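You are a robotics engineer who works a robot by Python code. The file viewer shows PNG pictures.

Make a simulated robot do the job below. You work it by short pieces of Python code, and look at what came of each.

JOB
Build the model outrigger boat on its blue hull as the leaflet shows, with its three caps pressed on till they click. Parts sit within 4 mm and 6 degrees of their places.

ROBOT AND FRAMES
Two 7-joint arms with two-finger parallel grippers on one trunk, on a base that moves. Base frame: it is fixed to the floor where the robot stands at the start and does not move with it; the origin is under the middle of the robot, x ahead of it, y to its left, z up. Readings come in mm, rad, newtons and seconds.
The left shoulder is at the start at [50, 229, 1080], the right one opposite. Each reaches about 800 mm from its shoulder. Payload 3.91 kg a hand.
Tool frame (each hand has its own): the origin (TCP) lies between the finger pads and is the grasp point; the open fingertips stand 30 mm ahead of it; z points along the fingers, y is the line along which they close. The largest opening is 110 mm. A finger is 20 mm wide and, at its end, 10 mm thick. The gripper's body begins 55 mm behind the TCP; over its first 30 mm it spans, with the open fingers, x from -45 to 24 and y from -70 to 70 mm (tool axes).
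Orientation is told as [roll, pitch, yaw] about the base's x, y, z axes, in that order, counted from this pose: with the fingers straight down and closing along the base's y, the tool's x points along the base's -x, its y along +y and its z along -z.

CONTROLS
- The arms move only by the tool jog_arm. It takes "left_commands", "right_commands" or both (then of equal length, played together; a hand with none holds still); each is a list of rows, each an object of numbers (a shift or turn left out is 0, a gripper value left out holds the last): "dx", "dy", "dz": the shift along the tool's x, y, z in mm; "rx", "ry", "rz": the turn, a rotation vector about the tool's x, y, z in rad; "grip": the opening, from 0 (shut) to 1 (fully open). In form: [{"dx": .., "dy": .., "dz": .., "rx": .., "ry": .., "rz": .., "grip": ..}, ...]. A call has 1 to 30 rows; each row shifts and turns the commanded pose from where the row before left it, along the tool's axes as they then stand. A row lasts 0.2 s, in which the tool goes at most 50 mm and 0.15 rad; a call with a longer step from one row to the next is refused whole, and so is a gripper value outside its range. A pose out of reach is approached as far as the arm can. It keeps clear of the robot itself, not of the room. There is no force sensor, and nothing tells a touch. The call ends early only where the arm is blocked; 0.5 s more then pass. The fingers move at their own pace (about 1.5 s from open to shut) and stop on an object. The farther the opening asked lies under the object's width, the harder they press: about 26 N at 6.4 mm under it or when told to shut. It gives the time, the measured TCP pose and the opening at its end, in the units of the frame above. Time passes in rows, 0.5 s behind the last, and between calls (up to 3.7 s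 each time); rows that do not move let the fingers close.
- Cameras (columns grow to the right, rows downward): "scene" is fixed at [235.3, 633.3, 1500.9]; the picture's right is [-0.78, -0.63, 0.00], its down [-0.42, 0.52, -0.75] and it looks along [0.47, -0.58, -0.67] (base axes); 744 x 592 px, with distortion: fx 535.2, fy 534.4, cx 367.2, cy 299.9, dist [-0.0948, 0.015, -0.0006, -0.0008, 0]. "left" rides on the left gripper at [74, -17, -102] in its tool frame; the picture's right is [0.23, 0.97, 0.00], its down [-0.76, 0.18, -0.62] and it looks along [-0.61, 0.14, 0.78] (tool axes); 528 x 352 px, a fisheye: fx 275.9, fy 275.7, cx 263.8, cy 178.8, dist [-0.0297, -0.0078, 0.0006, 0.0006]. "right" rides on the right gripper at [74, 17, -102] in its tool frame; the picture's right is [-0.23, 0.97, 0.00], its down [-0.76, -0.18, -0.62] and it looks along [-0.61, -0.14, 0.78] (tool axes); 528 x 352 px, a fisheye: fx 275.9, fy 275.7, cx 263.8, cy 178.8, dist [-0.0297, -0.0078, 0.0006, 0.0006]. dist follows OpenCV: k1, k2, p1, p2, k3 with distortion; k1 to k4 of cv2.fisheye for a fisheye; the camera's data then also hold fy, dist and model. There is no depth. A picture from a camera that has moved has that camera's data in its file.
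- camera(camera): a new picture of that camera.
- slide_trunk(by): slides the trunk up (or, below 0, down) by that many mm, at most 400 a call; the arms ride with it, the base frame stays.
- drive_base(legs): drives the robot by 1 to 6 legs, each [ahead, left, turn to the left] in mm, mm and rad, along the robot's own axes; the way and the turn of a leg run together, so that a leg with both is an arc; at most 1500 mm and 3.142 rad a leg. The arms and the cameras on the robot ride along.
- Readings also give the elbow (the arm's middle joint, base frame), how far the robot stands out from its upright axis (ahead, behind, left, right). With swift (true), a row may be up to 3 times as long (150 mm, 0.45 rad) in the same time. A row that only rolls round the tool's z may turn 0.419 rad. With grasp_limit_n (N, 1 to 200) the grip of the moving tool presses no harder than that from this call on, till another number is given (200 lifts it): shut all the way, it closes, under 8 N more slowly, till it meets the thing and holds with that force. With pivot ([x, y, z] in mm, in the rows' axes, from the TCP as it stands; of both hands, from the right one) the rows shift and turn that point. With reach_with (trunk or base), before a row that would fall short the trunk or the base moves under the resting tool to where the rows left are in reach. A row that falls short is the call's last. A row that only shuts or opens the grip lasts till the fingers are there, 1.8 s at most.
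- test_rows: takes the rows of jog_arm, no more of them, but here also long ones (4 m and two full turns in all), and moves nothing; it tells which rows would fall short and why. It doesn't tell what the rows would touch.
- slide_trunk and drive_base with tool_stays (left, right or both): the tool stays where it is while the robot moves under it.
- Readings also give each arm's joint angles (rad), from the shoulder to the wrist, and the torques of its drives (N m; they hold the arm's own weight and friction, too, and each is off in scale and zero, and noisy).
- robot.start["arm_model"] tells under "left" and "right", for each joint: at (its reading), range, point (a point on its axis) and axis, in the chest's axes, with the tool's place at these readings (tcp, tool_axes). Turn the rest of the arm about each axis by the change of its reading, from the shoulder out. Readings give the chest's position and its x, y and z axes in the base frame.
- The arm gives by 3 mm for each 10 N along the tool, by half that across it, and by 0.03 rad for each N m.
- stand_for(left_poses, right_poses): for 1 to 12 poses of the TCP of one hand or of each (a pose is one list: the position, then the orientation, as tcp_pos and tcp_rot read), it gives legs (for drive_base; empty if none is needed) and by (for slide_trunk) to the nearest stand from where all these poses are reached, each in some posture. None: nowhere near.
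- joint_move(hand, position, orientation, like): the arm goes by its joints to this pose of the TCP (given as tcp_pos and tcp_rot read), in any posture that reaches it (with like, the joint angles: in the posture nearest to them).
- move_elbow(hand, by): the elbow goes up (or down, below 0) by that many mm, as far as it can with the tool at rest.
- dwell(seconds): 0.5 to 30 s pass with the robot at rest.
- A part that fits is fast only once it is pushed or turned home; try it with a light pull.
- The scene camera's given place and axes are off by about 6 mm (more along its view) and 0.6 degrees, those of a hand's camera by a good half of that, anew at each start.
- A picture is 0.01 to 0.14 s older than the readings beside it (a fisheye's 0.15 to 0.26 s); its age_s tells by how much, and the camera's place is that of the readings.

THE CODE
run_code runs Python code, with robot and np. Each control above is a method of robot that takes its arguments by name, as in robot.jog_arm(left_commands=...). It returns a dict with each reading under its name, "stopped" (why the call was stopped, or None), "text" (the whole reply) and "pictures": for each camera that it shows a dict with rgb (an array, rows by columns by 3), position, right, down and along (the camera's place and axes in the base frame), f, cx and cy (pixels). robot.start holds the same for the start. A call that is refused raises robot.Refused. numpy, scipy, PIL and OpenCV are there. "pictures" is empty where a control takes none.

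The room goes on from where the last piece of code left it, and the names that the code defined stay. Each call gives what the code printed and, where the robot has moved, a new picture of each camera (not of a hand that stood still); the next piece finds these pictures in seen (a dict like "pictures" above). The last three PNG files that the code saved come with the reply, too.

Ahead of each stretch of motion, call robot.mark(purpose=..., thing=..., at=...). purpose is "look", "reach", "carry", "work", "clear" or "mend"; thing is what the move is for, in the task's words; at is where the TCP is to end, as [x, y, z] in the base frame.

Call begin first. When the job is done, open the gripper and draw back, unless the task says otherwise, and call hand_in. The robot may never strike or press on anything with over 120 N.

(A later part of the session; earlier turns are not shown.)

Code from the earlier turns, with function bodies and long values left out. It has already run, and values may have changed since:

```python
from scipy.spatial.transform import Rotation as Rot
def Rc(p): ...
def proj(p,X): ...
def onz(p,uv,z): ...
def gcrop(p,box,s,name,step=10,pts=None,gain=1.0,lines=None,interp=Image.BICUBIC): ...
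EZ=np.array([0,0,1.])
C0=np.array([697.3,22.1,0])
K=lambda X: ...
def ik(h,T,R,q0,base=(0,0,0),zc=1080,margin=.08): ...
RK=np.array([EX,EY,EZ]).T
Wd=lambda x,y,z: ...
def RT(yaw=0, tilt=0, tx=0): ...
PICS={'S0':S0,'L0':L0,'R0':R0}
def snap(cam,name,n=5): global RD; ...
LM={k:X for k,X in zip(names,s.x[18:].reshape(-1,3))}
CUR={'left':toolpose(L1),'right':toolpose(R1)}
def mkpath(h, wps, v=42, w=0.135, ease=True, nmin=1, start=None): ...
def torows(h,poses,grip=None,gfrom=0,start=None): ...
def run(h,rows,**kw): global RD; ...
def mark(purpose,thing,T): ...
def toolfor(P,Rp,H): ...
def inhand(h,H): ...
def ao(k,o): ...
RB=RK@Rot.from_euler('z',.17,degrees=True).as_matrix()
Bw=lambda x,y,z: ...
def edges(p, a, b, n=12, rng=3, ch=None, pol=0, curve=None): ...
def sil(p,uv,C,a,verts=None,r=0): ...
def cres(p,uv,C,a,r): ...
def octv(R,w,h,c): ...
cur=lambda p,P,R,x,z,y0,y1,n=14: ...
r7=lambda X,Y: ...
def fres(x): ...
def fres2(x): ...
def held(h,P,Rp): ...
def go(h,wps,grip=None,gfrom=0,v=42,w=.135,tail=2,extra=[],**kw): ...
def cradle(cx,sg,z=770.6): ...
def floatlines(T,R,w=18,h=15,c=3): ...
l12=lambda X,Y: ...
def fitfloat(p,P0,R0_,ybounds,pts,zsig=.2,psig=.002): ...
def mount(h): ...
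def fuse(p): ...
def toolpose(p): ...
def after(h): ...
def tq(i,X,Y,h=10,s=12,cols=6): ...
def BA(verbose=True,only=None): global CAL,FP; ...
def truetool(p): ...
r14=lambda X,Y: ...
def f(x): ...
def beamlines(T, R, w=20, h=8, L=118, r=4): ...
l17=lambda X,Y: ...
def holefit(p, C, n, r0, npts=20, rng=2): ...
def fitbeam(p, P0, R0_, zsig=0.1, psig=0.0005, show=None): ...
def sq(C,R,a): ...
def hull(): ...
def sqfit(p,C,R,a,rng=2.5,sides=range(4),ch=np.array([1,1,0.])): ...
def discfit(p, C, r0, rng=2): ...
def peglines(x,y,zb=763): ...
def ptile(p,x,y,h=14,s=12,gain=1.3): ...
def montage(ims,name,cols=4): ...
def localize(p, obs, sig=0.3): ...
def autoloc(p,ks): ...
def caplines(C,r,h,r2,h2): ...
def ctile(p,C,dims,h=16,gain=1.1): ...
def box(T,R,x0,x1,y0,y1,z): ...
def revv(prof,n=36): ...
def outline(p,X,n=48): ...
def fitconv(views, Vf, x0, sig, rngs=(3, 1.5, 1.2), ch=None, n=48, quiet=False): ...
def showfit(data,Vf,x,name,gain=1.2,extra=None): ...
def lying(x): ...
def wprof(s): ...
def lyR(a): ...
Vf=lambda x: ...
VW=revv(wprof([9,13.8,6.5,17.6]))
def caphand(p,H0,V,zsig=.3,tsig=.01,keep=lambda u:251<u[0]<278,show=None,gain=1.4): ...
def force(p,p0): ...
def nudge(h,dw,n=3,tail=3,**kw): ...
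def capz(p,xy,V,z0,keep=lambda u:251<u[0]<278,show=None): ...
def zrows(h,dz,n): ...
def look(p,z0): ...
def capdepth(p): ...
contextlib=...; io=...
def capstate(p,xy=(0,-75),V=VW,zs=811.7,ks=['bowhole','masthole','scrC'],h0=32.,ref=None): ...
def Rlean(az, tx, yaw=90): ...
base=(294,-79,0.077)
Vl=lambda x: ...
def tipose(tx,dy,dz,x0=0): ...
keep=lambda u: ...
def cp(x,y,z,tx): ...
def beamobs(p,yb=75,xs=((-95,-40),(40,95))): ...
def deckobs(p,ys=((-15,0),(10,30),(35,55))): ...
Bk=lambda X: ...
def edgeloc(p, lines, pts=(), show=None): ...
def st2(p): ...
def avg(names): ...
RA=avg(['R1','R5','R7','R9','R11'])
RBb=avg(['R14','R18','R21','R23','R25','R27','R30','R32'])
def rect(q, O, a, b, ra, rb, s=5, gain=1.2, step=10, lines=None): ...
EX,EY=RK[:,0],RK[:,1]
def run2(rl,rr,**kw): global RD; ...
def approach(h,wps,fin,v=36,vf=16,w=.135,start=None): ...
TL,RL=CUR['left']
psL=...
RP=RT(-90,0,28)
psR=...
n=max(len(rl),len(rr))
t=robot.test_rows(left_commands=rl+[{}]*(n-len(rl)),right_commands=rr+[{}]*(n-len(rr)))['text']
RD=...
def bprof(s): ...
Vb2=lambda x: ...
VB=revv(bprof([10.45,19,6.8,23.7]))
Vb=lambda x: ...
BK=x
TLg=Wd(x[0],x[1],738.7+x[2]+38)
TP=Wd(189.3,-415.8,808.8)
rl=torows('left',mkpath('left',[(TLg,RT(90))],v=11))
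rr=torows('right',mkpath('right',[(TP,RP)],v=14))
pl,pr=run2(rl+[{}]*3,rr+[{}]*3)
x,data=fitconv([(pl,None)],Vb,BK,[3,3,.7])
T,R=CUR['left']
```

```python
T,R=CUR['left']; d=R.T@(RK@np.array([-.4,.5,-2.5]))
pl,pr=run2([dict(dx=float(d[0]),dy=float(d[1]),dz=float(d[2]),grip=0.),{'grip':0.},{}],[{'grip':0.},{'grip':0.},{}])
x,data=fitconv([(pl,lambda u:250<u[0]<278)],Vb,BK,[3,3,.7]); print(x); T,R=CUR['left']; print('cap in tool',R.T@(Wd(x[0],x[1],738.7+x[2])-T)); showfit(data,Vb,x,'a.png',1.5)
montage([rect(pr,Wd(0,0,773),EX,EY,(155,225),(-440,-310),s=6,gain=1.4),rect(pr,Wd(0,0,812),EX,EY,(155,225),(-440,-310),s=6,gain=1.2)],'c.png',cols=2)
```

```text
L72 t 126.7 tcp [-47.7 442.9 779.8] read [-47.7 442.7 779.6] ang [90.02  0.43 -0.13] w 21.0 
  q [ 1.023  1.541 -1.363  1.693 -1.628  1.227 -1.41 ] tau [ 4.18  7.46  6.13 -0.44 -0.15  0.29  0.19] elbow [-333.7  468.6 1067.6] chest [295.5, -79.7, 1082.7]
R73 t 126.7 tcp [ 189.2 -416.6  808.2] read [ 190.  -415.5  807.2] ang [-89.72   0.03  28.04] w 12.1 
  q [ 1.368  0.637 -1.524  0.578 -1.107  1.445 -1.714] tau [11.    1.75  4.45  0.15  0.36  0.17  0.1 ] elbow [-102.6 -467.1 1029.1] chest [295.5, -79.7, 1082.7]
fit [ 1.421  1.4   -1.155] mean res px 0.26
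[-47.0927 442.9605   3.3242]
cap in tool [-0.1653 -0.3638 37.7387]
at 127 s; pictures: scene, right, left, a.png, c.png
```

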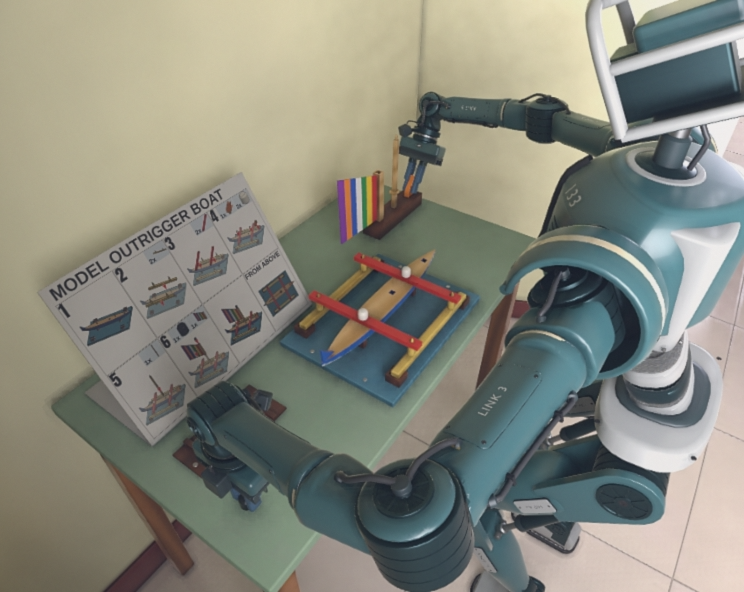

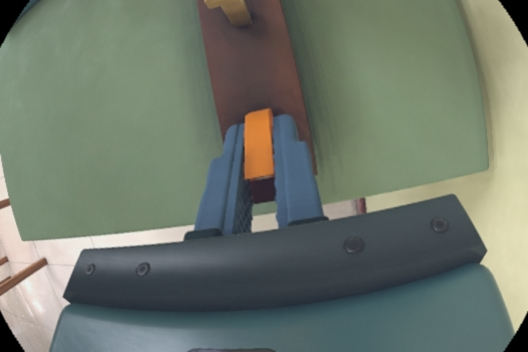

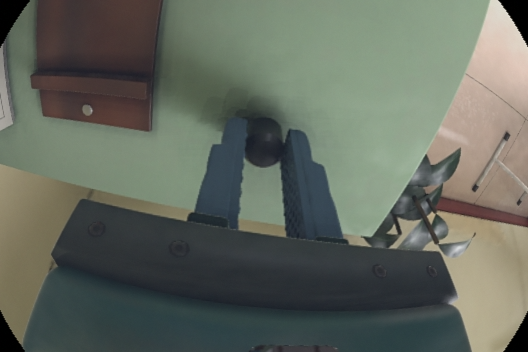

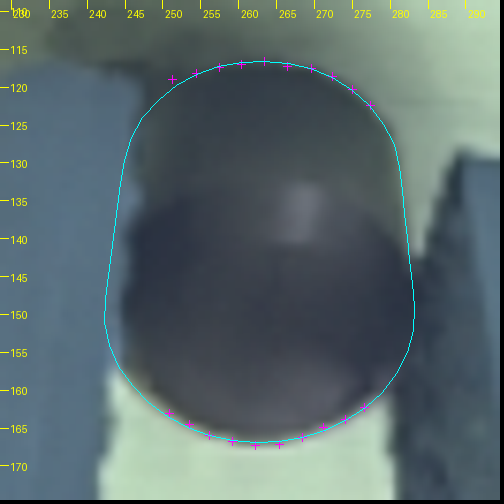

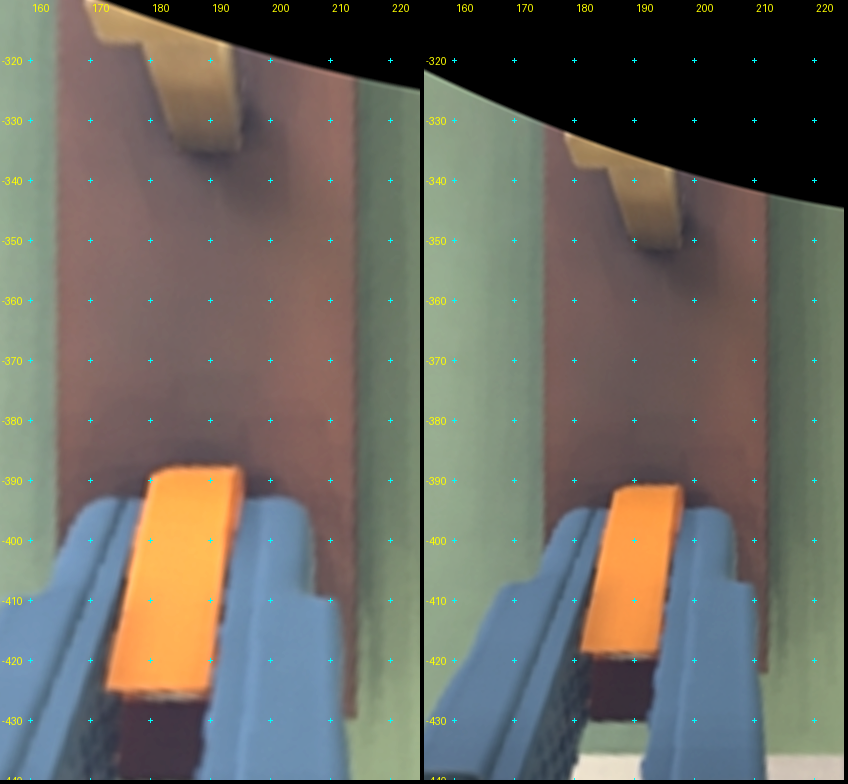

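```python
GR=pr; TG,RG=CUR['right']; GL=pl
ps=mkpath('right',[(TG+[0,0,42],RG)],v=9,ease=True); ps+=mkpath('right',[(TG+RK@[-12,0,54],RG),(TG+RK@[-40,3,66],RG)],v=18,start=ps[-1],ease=False)
TL,RL=CUR['left']; rl=torows('left',mkpath('left',[(TL+RK@[0,-10,80],RL)],v=14))
mark('carry','orange prow piece: out of its stand',TG+RK@[-40,3,66])
rr=torows('right',ps); print(len(rl),len(rr))
pl,pr=run2(rl,rr+[{}]*3)
montage([rect(pr,Wd(0,0,773),EX,EY,(155,225),(-440,-310),s=6,gain=1.6)],'c.png',cols=1)
S=snap('scene','S75',8); u_,v_=np.round(proj(S,CUR['right'][0]+[0,0,-35])).astype(int); gcrop(S,(u_-40,v_-40,u_+40,v_+50),8,'a.png')
```

```text
7 9
L74 t 129.2 tcp [-47.7 432.3 858.5] read [-47.6 432.  858.3] ang [89.98  0.4  -0.14] w 21.0 
  q [ 1.119  1.597 -1.229  1.784 -1.581  1.454 -1.382] tau [ 4.69  6.47  7.53  0.07 -0.12  0.07  0.14] elbow [-344.9  468.6 1081. ] chest [295.4, -78.3, 1079.8]
R75 t 129.2 tcp [ 149.8 -414.   875.1] read [ 150.  -413.7  875.1] ang [-89.66   0.05  28.08] w 12.2 
  q [ 1.492  0.888 -1.562  1.037 -1.1    1.44  -1.477] tau [ 9.4   0.23  7.52  0.12  0.39 -0.04  0.04] elbow [-150.9 -523.8 1061.3] chest [295.4, -78.3, 1079.8]
at 129 s; pictures: scene, right, left, c.png, a.png
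```

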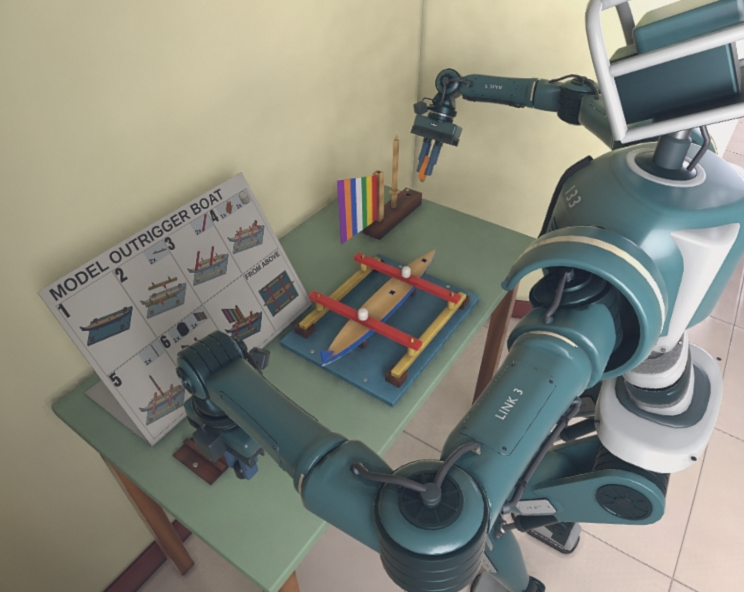

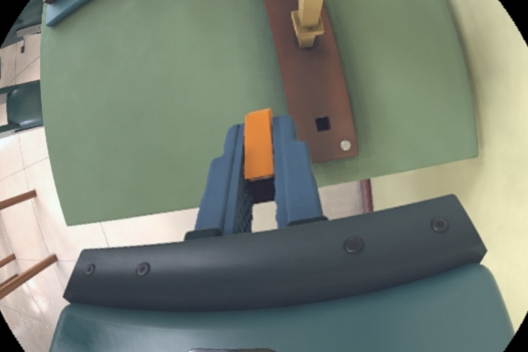

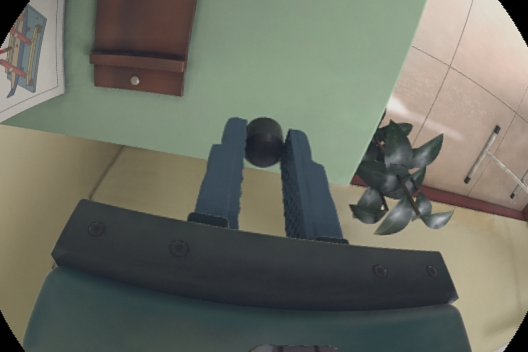

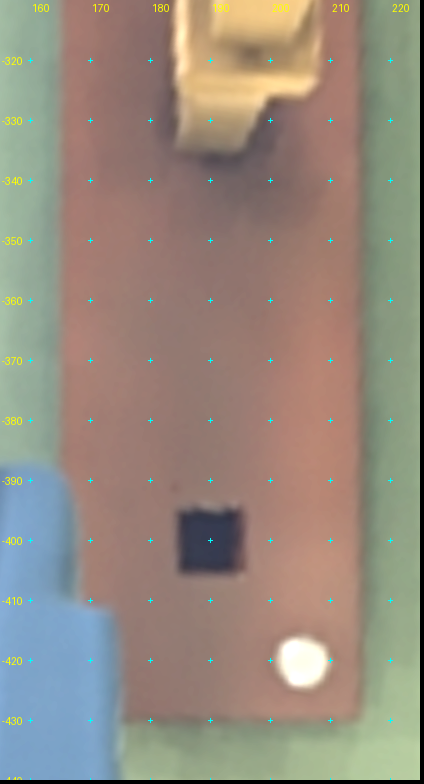

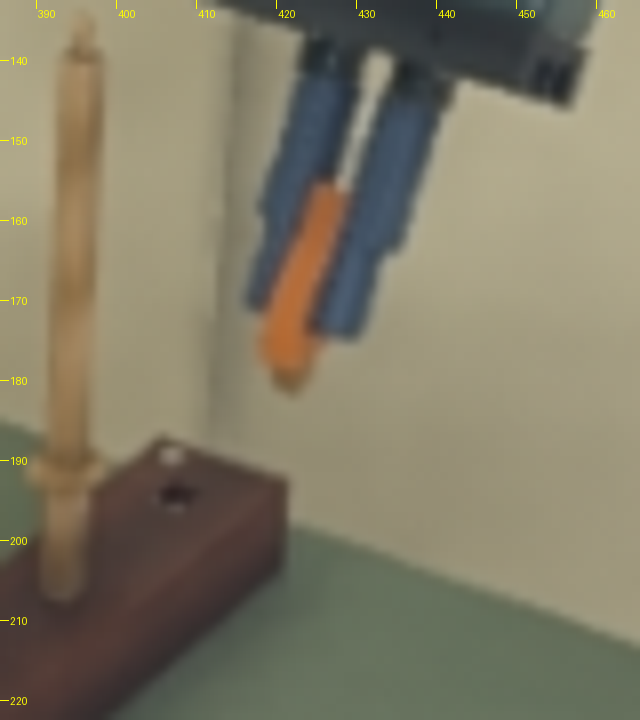

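```python
def standedges(q):
    out=[]
    for A,B,ax in[(Wd(164.7,-375,773),Wd(164.7,-345,773),0),(Wd(214.7,-385,773),Wd(214.7,-345,773),0)]:
        e=edges(q,0,0,curve=proj(q,np.linspace(A,B,10)),rng=3,ch=np.array([0,1,0.])); out.append(np.median(((onz(q,e,773)-C0)@RK)[:,ax]))
    return np.round(out,2)
for n in['R69','R71','R73','R75']:
    q=PICS[n]; print(n,standedges(q),standedges(q).mean().round(2), K(onz(q,discfit(q,Wd(204.8,-420,774),4.2,3)[0],774)) if n in('R69','R75') else '')
    e=edges(q,0,0,curve=proj(q,np.linspace(Wd(186,-335,773),Wd(192,-335,773),6)),rng=3,ch=np.array([1,1,0.])); print('   mast foot y',np.median(((onz(q,e,773)-C0)@RK)[:,1]).round(2))
c,a=sqfit(pr,Wd(190.1,-400.2,773),RK,10.8,ch=np.array([1,0,0.])); print(K(c),a)
q=PICS['R71']
for A,B in[(Wd(166,-430,773),Wd(172,-430,773)),(Wd(198,-430,773),Wd(205,-430,773))]:
    e=edges(q,0,0,curve=proj(q,np.linspace(A,B,6)),rng=3,ch=np.array([0,1,0.])); print('end R71',np.median(((onz(q,e,773)-C0)@RK)[:,1]).round(2))
e=edges(pr,0,0,curve=proj(pr,np.linspace(Wd(180,-430,773),Wd(210,-430,773),10)),rng=3,ch=np.array([0,1,0.])); print('end R75',np.median(((onz(pr,e,773)-C0)@RK)[:,1]).round(2))
for n in['R71','R73','R75']:
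    q=PICS[n]; e=edges(q,(252,112.3),(267,109.5),n=8,rng=3,ch=np.array([1,0,-1.])); e2=edges(q,(251,178.3),(269,176.5),n=8,rng=3,ch=np.array([1,1,0.])); print(n,'rear',e.mean(0).round(2),'top',e2.mean(0).round(2))
HP=(RG.T@(Wd(189.2,-400.2,773)-TG),RG.T@RK); print(HP[0])
P,Q=inhand('right',HP)
for L in(0,10,14,18,22): print(L,proj(S,P-L*Q[:,2]).round(1))
print(proj(S,Wd(190.5,-400.4,773)))
```

```text
R69 [164.17 214.23] 189.2 [ 204.4 -418.8  774. ]
   mast foot y -333.4
R71 [164.3 214.8] 189.55 
   mast foot y -334.9
R73 [164.35 214.83] 189.59 
   mast foot y -335.09
R75 [165.05 216.  ] 190.52 [ 205.2 -420.2  774. ]
   mast foot y -335.01
[ 190.1 -400.2  773. ] 10.739850503576182
end R71 -429.82
end R71 -430.12
end R75 -430.95
R71 rear [259.4  110.34] top [260.06 178.02]
R73 rear [259.32 109.91] top [260.01 177.46]
R75 rear [259.33 110.  ] top [260.   177.38]
[-2.0767 -0.0266 38.7884]
0 [422.5 176.1]
10 [422.3 179.7]
14 [422.2 181.1]
18 [422.  182.5]
22 [421.9 183.9]
[407.7553 194.0947]
at 129 s; pictures: none, as the robot has not moved
```

```python
HP=(np.array([-2.0,0.1,38.8]),RT(-90,0,28.04).T@RK)
f_=lambda x,y,z:toolfor(Bw(x,y,z),RB,HP)
ps=approach('right',[f_(75,-372,848),f_(15,-255,850),f_(0,-165,838)],f_(-.2,-150.3,824),v=36,vf=11)
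mark('carry','orange prow piece: to the bow hole',f_(-.2,-150.3,801)[0])
pr=run('right',torows('right',ps)+[{}]*3)
P,Q=inhand('right',HP); print(Bk(P))
gcrop(pr,(0,0,528,352),2,'a.png',step=50,pts=proj(pr,[LM[k] for k in['scrC','scrD','bowhole','bowtip']]))
```

```text
R76 t 132.3 tcp [   0.4 -165.7  857.9] read [   1.2 -165.2  857. ] ang [-89.99  -0.41  28.  ] w 12.2 
  q [ 1.466  0.848 -1.634  1.979 -1.454  1.037 -0.508] tau [ 7.96  1.05  8.53  1.2   0.26 -0.52  0.09] elbow [-143.1 -516.6 1056.5] chest [295.1, -80.3, 1081.3]
[   0.25 -148.71  822.69]
at 132 s; pictures: scene, right, a.png
```

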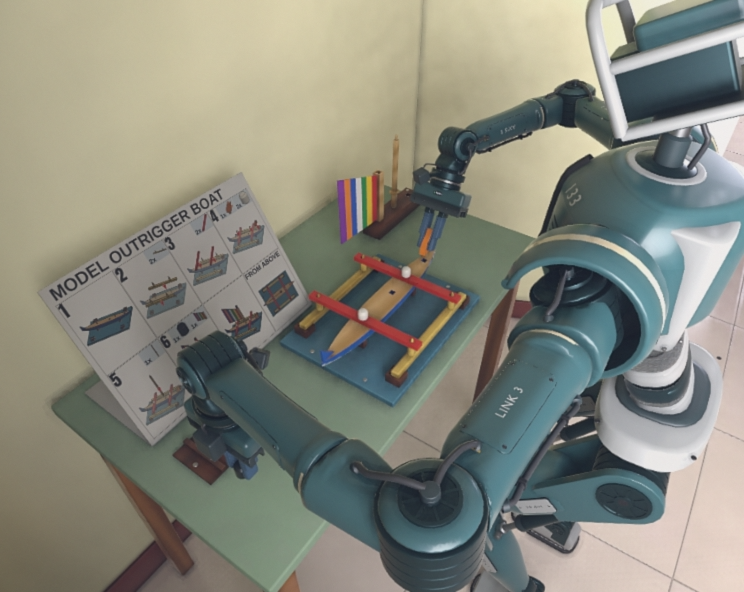

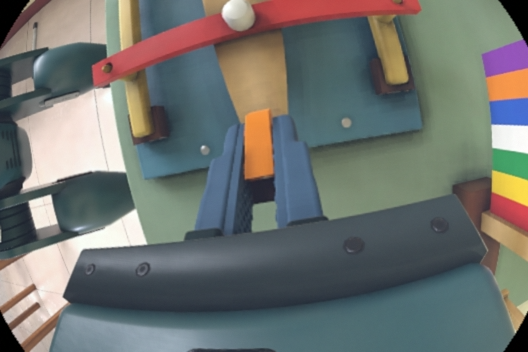

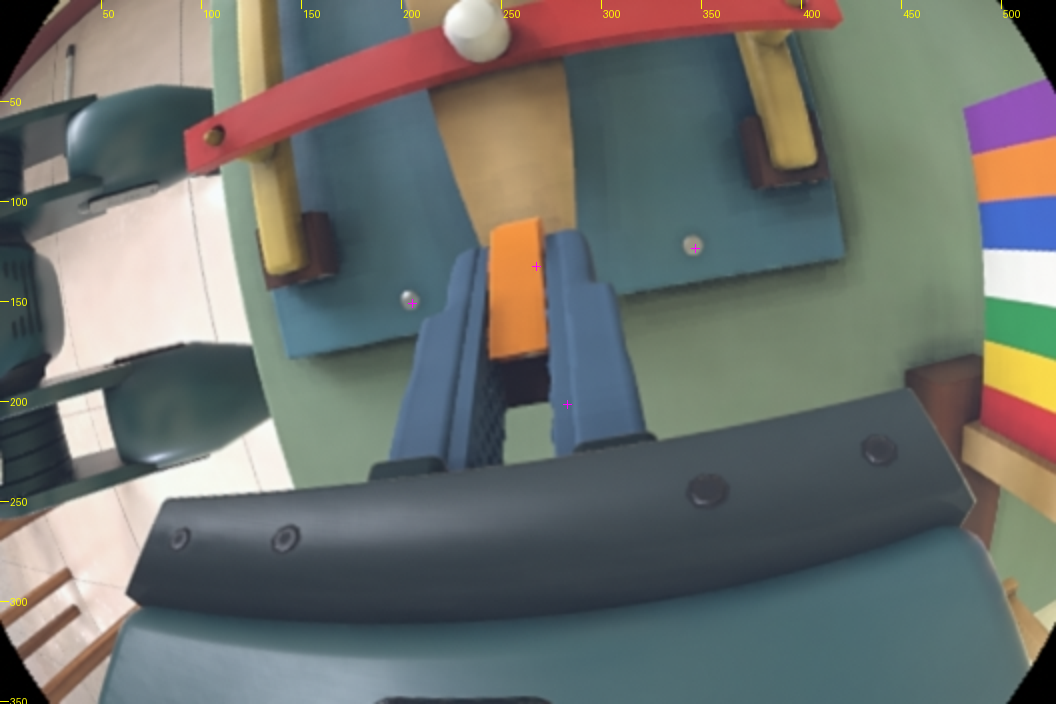

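```python
def deckc(p,ys,hw):
    r=[]
    for sx in(-1,1):
        c=proj(p,[Bw(sx*w,y,801.05) for y,w in zip(np.linspace(*ys,8),np.linspace(*hw,8))]); e=edges(p,0,0,curve=c,rng=4,ch=np.array([1,0,0.])); X=Bk(onz(p,e,801.05)); r.append(np.polyval(np.polyfit(X[:,1],X[:,0],1),np.mean(ys)))
    return np.round(r,2),round(np.mean(r),2)
print(deckc(pr,(-128,-105),(19,22)))
T,R=autoloc(pr,['scrC','scrD']); P,Q=inhand('right',HP); print('base',Bk(P),'tip',Bk(P-12*Q[:,2]),Rot.from_matrix(RB.T@Q).as_rotvec(degrees=True))
print(deckc(pr,(-128,-105),(19,22)),Bk(LM['bowhole']))
for n in['L39','L51']: print(n,deckc(PICS[n],(-128,-105),(19,22)))
x,data=fitconv([(pr,lambda u:u[1]>8)],lambda x:Bw(x[0],x[1],811.2)+VW,[0,-75],[3,3]); print('bow cap',x); showfit(data,lambda x:Bw(x[0],x[1],811.2)+VW,x,'a.png',1.)
e=edges(pr,(252,112.3),(267,109.5),n=8,rng=3,ch=np.array([0,0,1.])); e2=edges(pr,(251,178.3),(269,176.5),n=8,rng=3,ch=np.array([1,1,0.])); print('rear',e.mean(0).round(2),'top',e2.mean(0).round(2))
```

```text
(array([-20.36,  18.57]), np.float64(-0.89))
localize [ 0.54 -1.03 -0.02] [-0.05  0.05  0.01] res [0.  0.1 0.1 0. ]
localize [ 0.64 -1.17  0.03] [-0.05  0.05  0.02] res [ 0.   0.1  0.  -0. ]
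base [   1.   -150.05  822.71] tip [   0.93 -150.07  810.71] [-0.1068  0.3173  0.02  ]
(array([-19.76,  19.53]), np.float64(-0.11)) [  -0.22 -150.35  801.06]
L39 (array([-19.7,  19.6]), np.float64(-0.05))
L51 (array([-19.65,  19.59]), np.float64(-0.03))
fit [-0.1   -0.003] mean res px 0.11
bow cap [ -0.1001 -75.0026]
rear [259.6  111.44] top [259.91 176.46]
at 132 s; pictures: a.png
```

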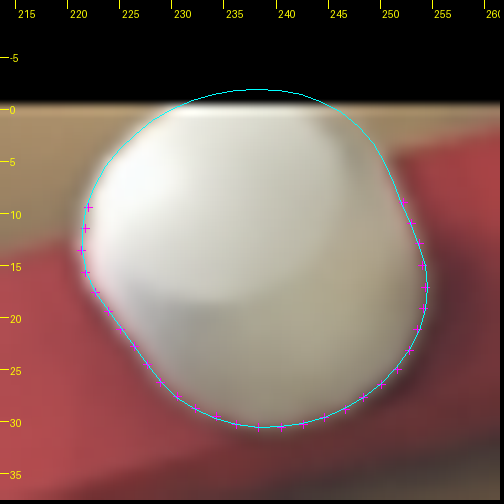

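```python
montage([gcrop(PICS[n],(235,100,290,210),6,None) for n in ['R73','R75','R76']],'a.png',cols=3)
pr=nudge('right',RB@np.array([-1.15,-0.3,-6.]),n=3,tail=3)
def prowst(pr):
    with contextlib.redirect_stdout(io.StringIO()): T,R=autoloc(pr,['scrC','scrD'])
    P,Q=inhand('right',HP); print('base',Bk(P),'tip',Bk(P-12*Q[:,2]),Rot.from_matrix(RB.T@Q).as_rotvec(degrees=True).round(2),'deck',deckc(pr,(-128,-105),(19,22))[1]); return Bk(P)
b=prowst(pr); FR=pr
```

```text
R77 t 133.6 tcp [  -0.7 -166.8  852.7] read [   0.2 -166.6  853. ] ang [-89.96  -0.39  27.96] w 12.2 
  q [ 1.456  0.846 -1.639  1.981 -1.468  1.026 -0.508] tau [ 7.88  0.55  8.56  1.1   0.24 -0.55  0.08] elbow [-143.2 -517.  1056.7] chest [295.1, -80.3, 1081.3]
base [  -0.18 -150.28  817.12] tip [  -0.24 -150.3   805.12] [-0.11  0.28  0.05] deck -0.08
at 134 s; pictures: scene, right, a.png
```

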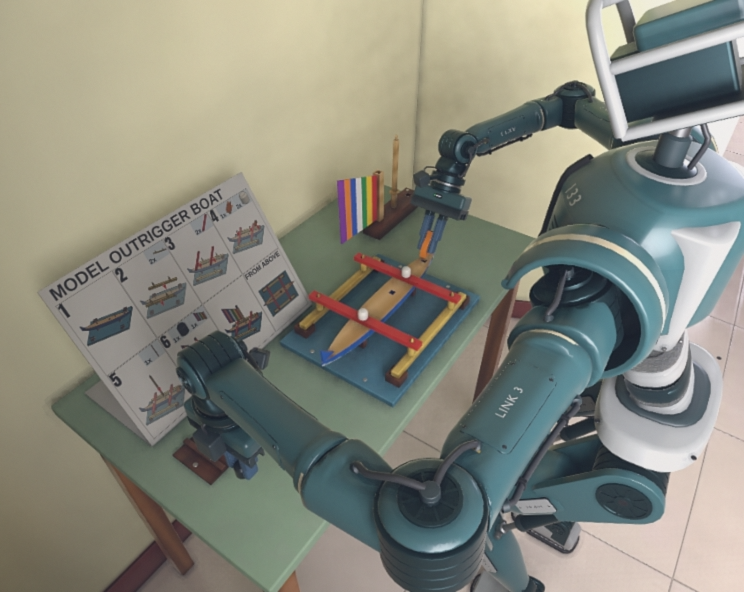

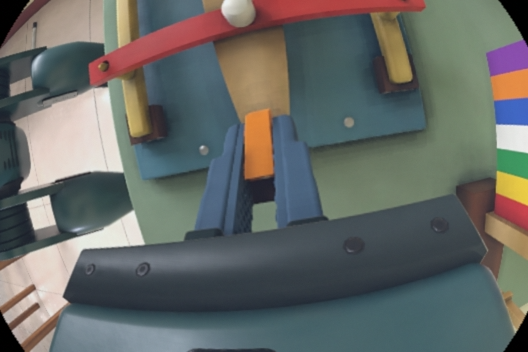

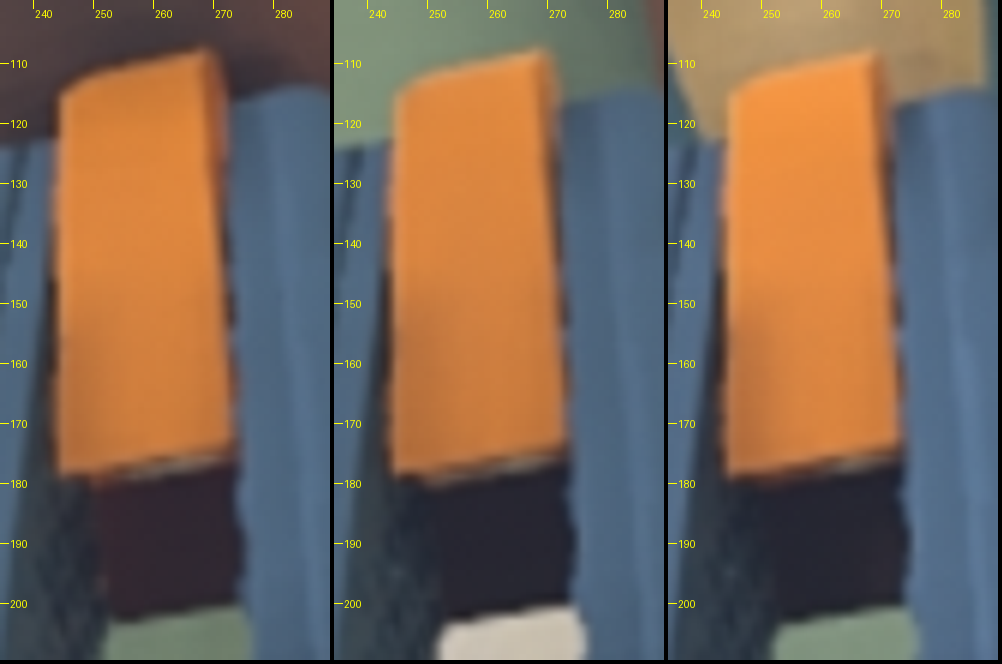

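```python
pr=run('right',zrows('right',-8.5,4)+[{}]*2); b=prowst(pr); print(force(pr,FR)[0])
if b[2]<810:
    pr=run('right',zrows('right',800-b[2],3)+[{}]*2); b=prowst(pr); print(force(pr,FR)[0])
```

```text
R78 t 134.9 tcp [  -0.1 -166.7  843.5] read [  -0.3 -166.   843.7] ang [-89.96  -0.31  27.95] w 12.2 
  q [ 1.44   0.845 -1.646  1.976 -1.482  1.012 -0.513] tau [ 7.7   0.41  8.49  1.2   0.26 -0.5   0.1 ] elbow [-140.7 -521.  1051.8] chest [295.1, -80.3, 1081.3]
base [  -0.38 -150.11  808.64] tip [  -0.44 -150.14  796.64] [-0.11  0.28  0.02] deck -0.15
[0.2 0.  0.2]
R79 t 136.0 tcp [  -1.2 -166.2  835.5] read [  -1.2 -166.   835.2] ang [-89.88  -0.34  28.  ] w 12.2 
  q [ 1.424  0.841 -1.653  1.969 -1.496  1.    -0.517] tau [ 7.05  0.74  7.1   0.98  0.17 -0.43  0.08] elbow [-140.3 -518.4 1049.4] chest [294.9, -80.3, 1081.4]
base [  -0.43 -150.07  800.74] tip [  -0.47 -150.08  788.74] [-0.08  0.2   0.08] deck -0.21
[-0.1 -1.   3.4]
at 136 s; pictures: scene, right
```

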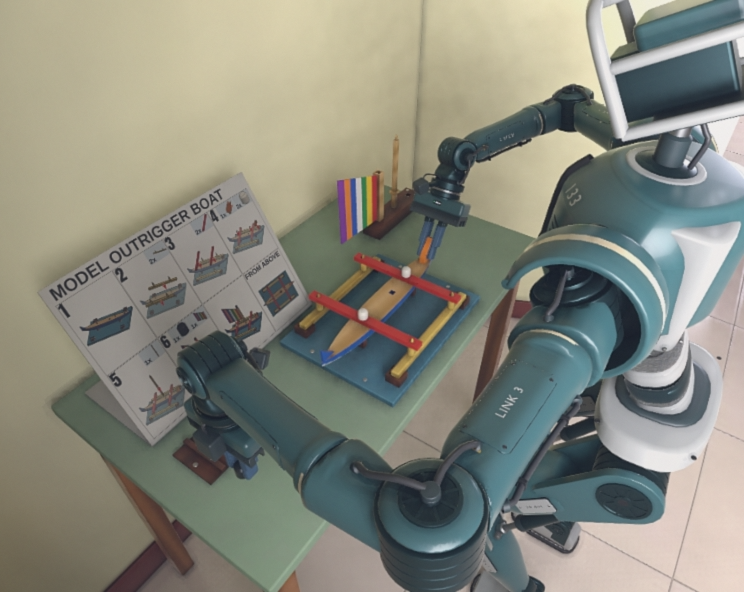

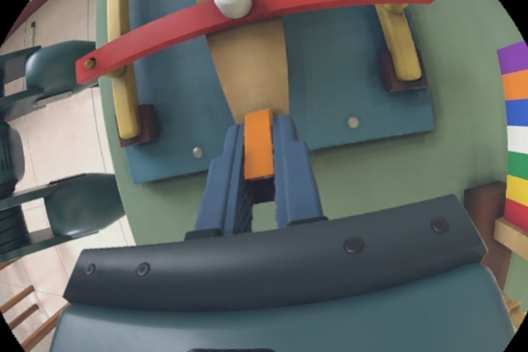

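```python
T,R=CUR['right']; RM=RT(-90)
ps=approach('right',[(T-45*R[:,2],R),(Wd(60,-255,985),RT(-90,0,17)),(Wd(160,-320,1040),RT(-90,0,3)),(Wd(189.8,-330.3,1030),RM)],(Wd(189.8,-330.3,1008),RM),vf=12)
rows=torows('right',ps); t=robot.test_rows(right_commands=rows)['text']; print(len(rows),t)
q=pr['q']
for nm,X in [('hover',(190,-330,1008)),('grasp',(190,-330,950)),('lift',(190,-330,1010)),('mid',(80,-200,1050)),('over',(0,-25,1030)),('seat',(0,-25,978)),('up',(0,-25,1060))]:
    q,e,P=ik('right',Wd(*X),RM,q,base,1081); print(nm,q.round(2),round(e,1),K(P[3]))
if 'every row is in reach' in t:
    mark('clear','orange prow piece',T-45*R[:,2])
    RD=robot.jog_arm(right_commands=[{'grip':0.3}]); print(RD['right_gripper_width'])
    mark('reach','mast',ps[-1][0])
    pr=run('right',rows+[{}]*3); print(RK.T@(CUR['right'][0]-ps[-1][0]))
    gcrop(pr,(0,0,528,352),2,'a.png',step=50,pts=proj(pr,[LM[k] for k in['masttip','slvtop']]))
```

```text
13 every row is in reach
hover [ 1.82  0.51 -1.66  0.93 -1.42  1.73 -1.15] 0.0 [ -88.2 -432.3 1148. ]
grasp [ 1.73  0.55 -1.68  1.   -1.44  1.62 -1.12] 0.0 [ -88.2 -442.4 1122.1]
lift [ 1.82  0.51 -1.66  0.92 -1.42  1.73 -1.15] 0.0 [ -88.2 -431.8 1148.9]
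mid [ 1.94  0.52 -1.6   1.48 -1.27  1.75 -0.59] 0.0 [ -99.2 -433.9 1180.6]
over [ 1.94  0.12 -1.57  1.5  -1.2   1.64 -0.18] 0.0 [ -71.3 -315.8 1193.7]
seat [ 1.87  0.13 -1.64  1.57 -1.28  1.55 -0.15] 0.0 [ -63.4 -318.9 1169.8]
up [ 1.99  0.11 -1.54  1.45 -1.17  1.69 -0.2 ] 0.0 [ -76.6 -312.5 1206.7]
33.2
R80 t 140.1 tcp [ 187.4 -331.1 1007.2] read [ 188.1 -331.1 1006.7] ang [-90.28  -0.09  -0.15] w 33.2 
  q [ 1.826  0.518 -1.662  0.944 -1.414  1.731 -1.138] tau [11.5  -0.5   6.36 -0.57  0.12  0.05  0.12] elbow [ -89.7 -436.  1145.8] chest [294.3, -79.4, 1077.8]
[-2.3762 -0.776  -0.8152]
at 140 s; pictures: scene, right, a.png
```

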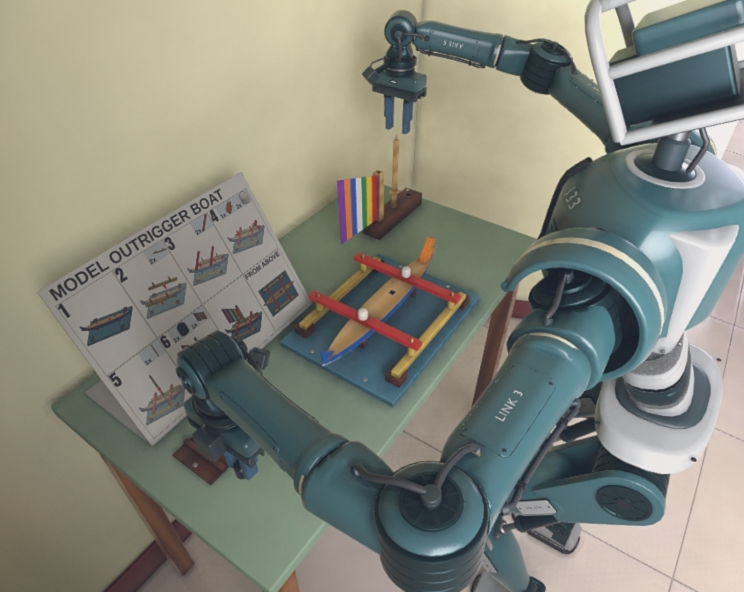

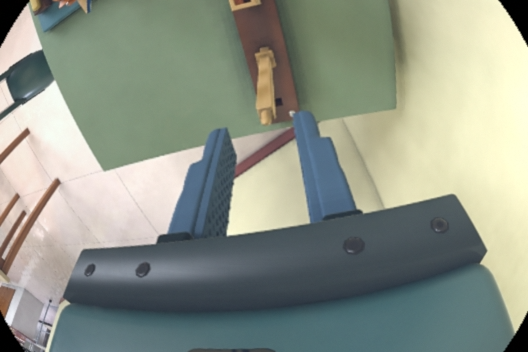

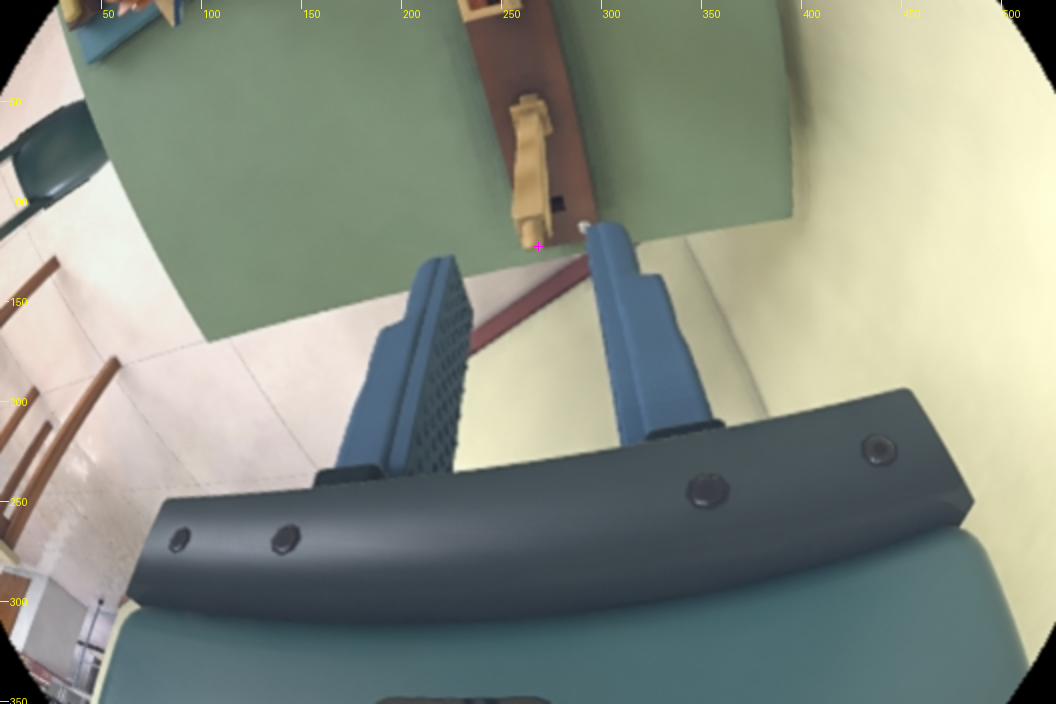

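```python
gcrop(pr,(235,35,295,135),10,'a.png',step=10)
qs=[RA,RBb,PICS['L0'],PICS['L51'],PICS['L39'],PICS['L44']]
montage([rect(q,Wd(185.3,0,0),EY,EZ,(-355,-305),(765,985),s=4) for q in qs],'b.png',cols=6)
montage([rect(pr,Wd(0,0,z),EX,EY,(160,220),(-410,-250),s=5,gain=1.3) for z in (773,812,951,902)],'c.png',cols=4)
```

```text
at 140 s; pictures: a.png, b.png, c.png
```

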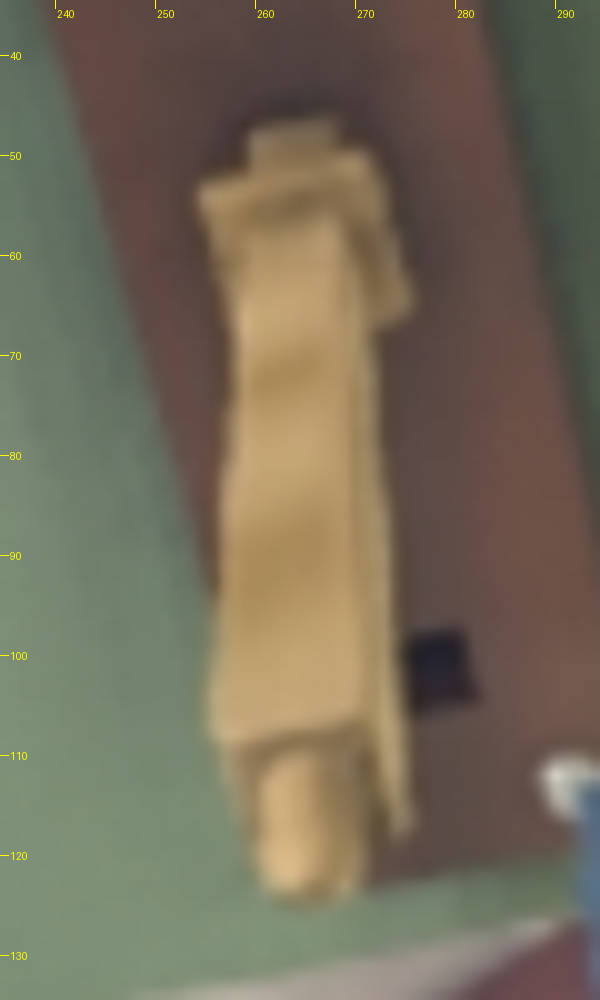

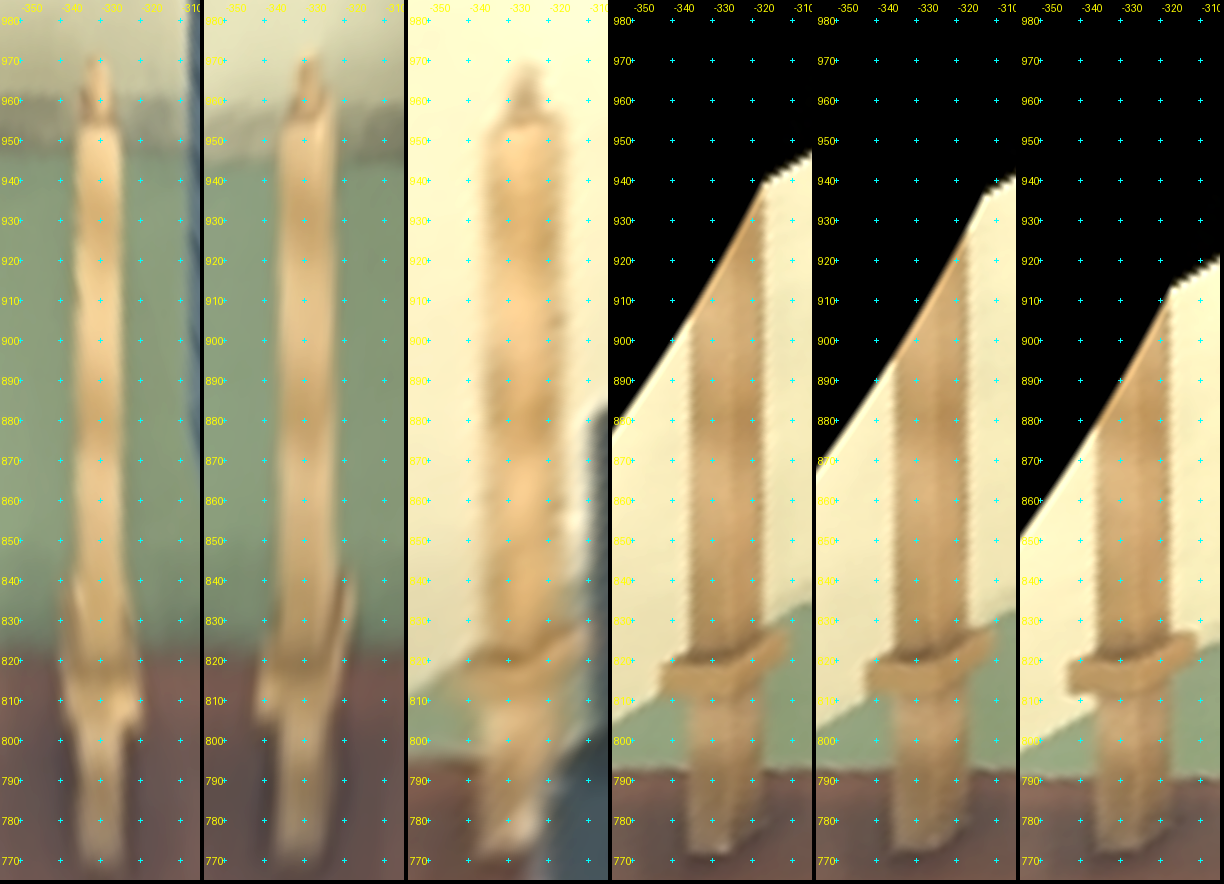

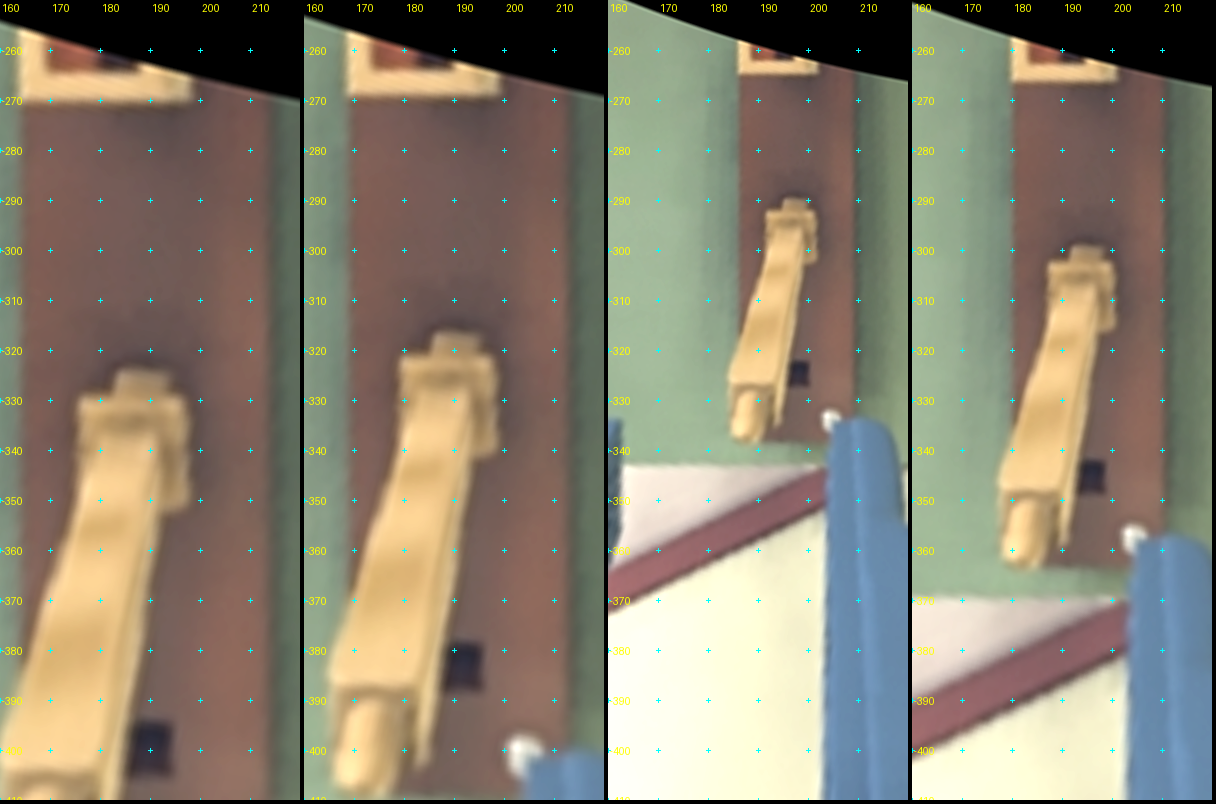

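```python
TM=Wd(189.0,-329.6,953)
mark('reach','mast',TM)
pr=go('right',[(TM,RM)],v=13,tail=3)
montage([rect(pr,Wd(0,0,z),EX,EY,(160,220),(-410,-250),s=5,gain=1.3) for z in (773,820,955,902)],'c.png',cols=4)
```

```text
R81 t 142.0 tcp [ 189.9 -328.5  954.1] read [ 190.5 -328.8  954.1] ang [-89.75   0.28   0.29] w 33.2 
  q [ 1.738  0.546 -1.674  1.005 -1.442  1.63  -1.119] tau [11.37 -0.14  6.83 -0.57  0.1   0.11  0.09] elbow [ -90.  -443.1 1121.1] chest [294.3, -79.3, 1077.8]
  err [0.87 1.07 1.15] [ 0.29 -0.28  0.25]
at 142 s; pictures: scene, right, c.png
```

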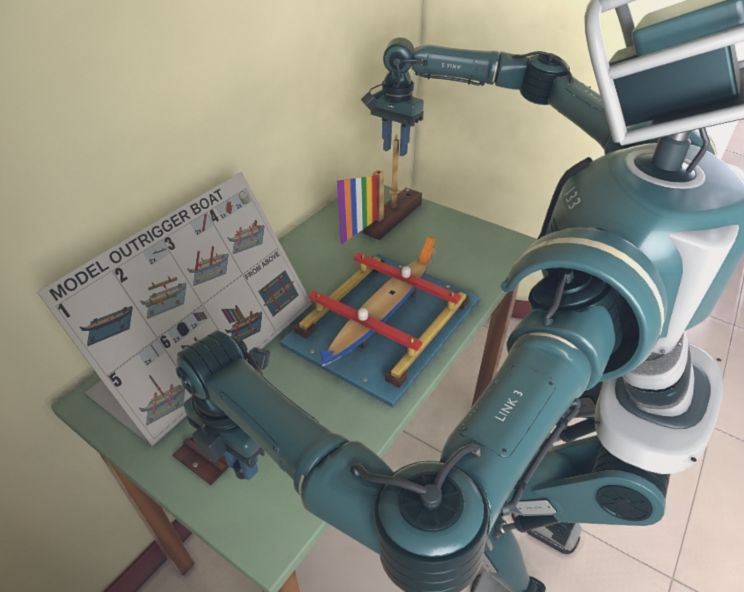

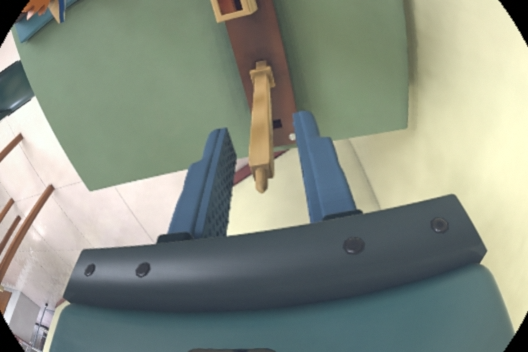

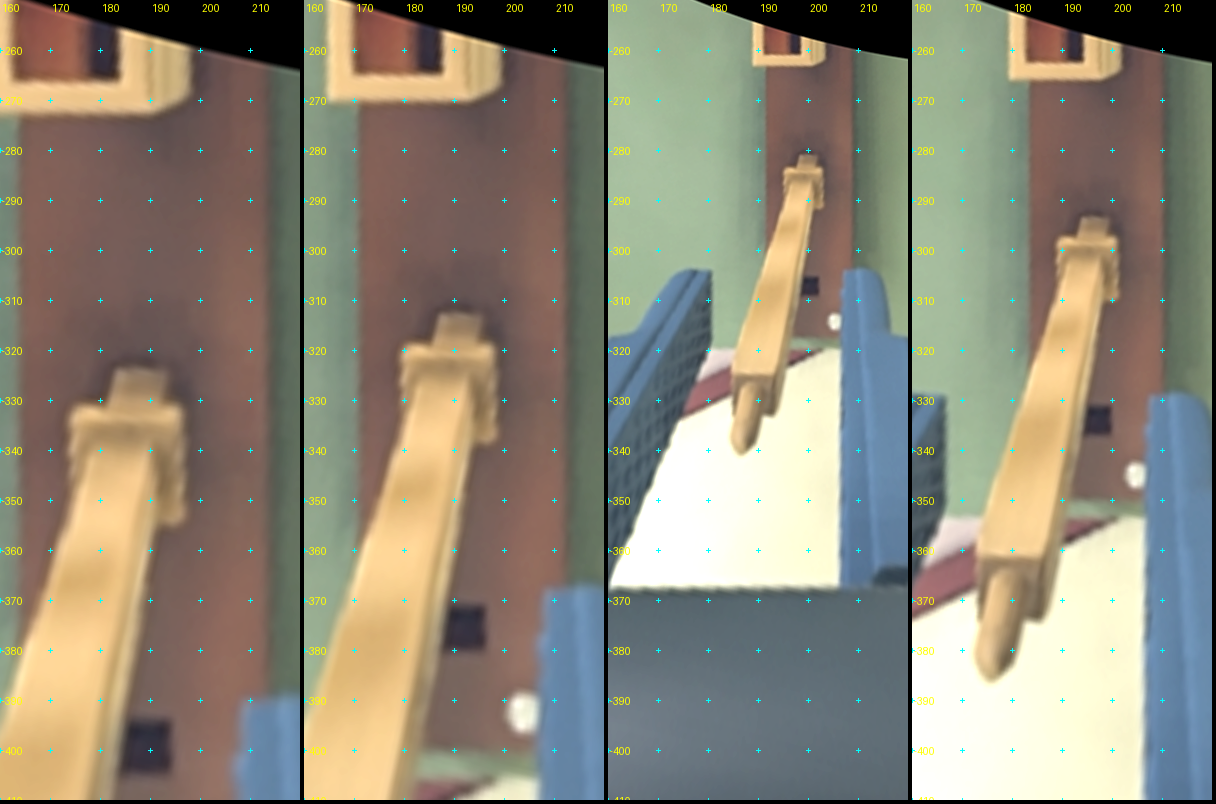

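```python
T,R=CUR['right']; d=R.T@(RK@np.array([-.7,-.2,0]))
pr=run('right',[dict(dx=float(d[0]),dy=float(d[1]),dz=float(d[2]),grip=0.),{'grip':0.},{}]); GM=pr
if 7<pr['w']<11:
    TG,RG=CUR['right']
    ps=mkpath('right',[(TG+[0,0,42],RG)],v=9); ps+=mkpath('right',[(TG+RK@[-8,0,58],RG),(TG+RK@[-36,3,76],RG)],v=18,start=ps[-1],ease=False)
    mark('carry','mast: out of its stand',ps[-1][0])
    pr=run('right',torows('right',ps)+[{}]*3)
    montage([gcrop(q,(235,40,295,200),6,None) for q in (PICS['R81'],GM,pr)],'b.png',cols=3)
    S=snap('scene','S83',8); u_,v_=np.round(proj(S,CUR['right'][0]+[0,0,-110])).astype(int); gcrop(S,(u_-40,v_-60,u_+40,v_+70),7,'a.png')
```

```text
R82 t 143.2 tcp [ 189.4 -329.8  954.4] read [ 189.5 -329.6  953.1] ang [-89.76   0.27   0.21] w 9.0 
  q [ 1.738  0.55  -1.674  1.011 -1.442  1.63  -1.117] tau [11.4  -1.28  6.77 -0.67  0.09  0.02  0.09] elbow [ -86.9 -442.8 1119.6] chest [294.3, -79.4, 1077.8]
R83 t 145.7 tcp [ 153.7 -327.3 1030.2] read [ 153.9 -327.3 1029.5] ang [-89.76   0.23   0.21] w 9.0 
  q [ 1.89   0.621 -1.662  1.159 -1.37   1.758 -1.028] tau [10.2  -2.19  7.3  -1.34  0.05  0.03  0.07] elbow [-107.3 -461.4 1156.1] chest [294.3, -79.4, 1077.5]
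at 146 s; pictures: scene, right, b.png, a.png
```

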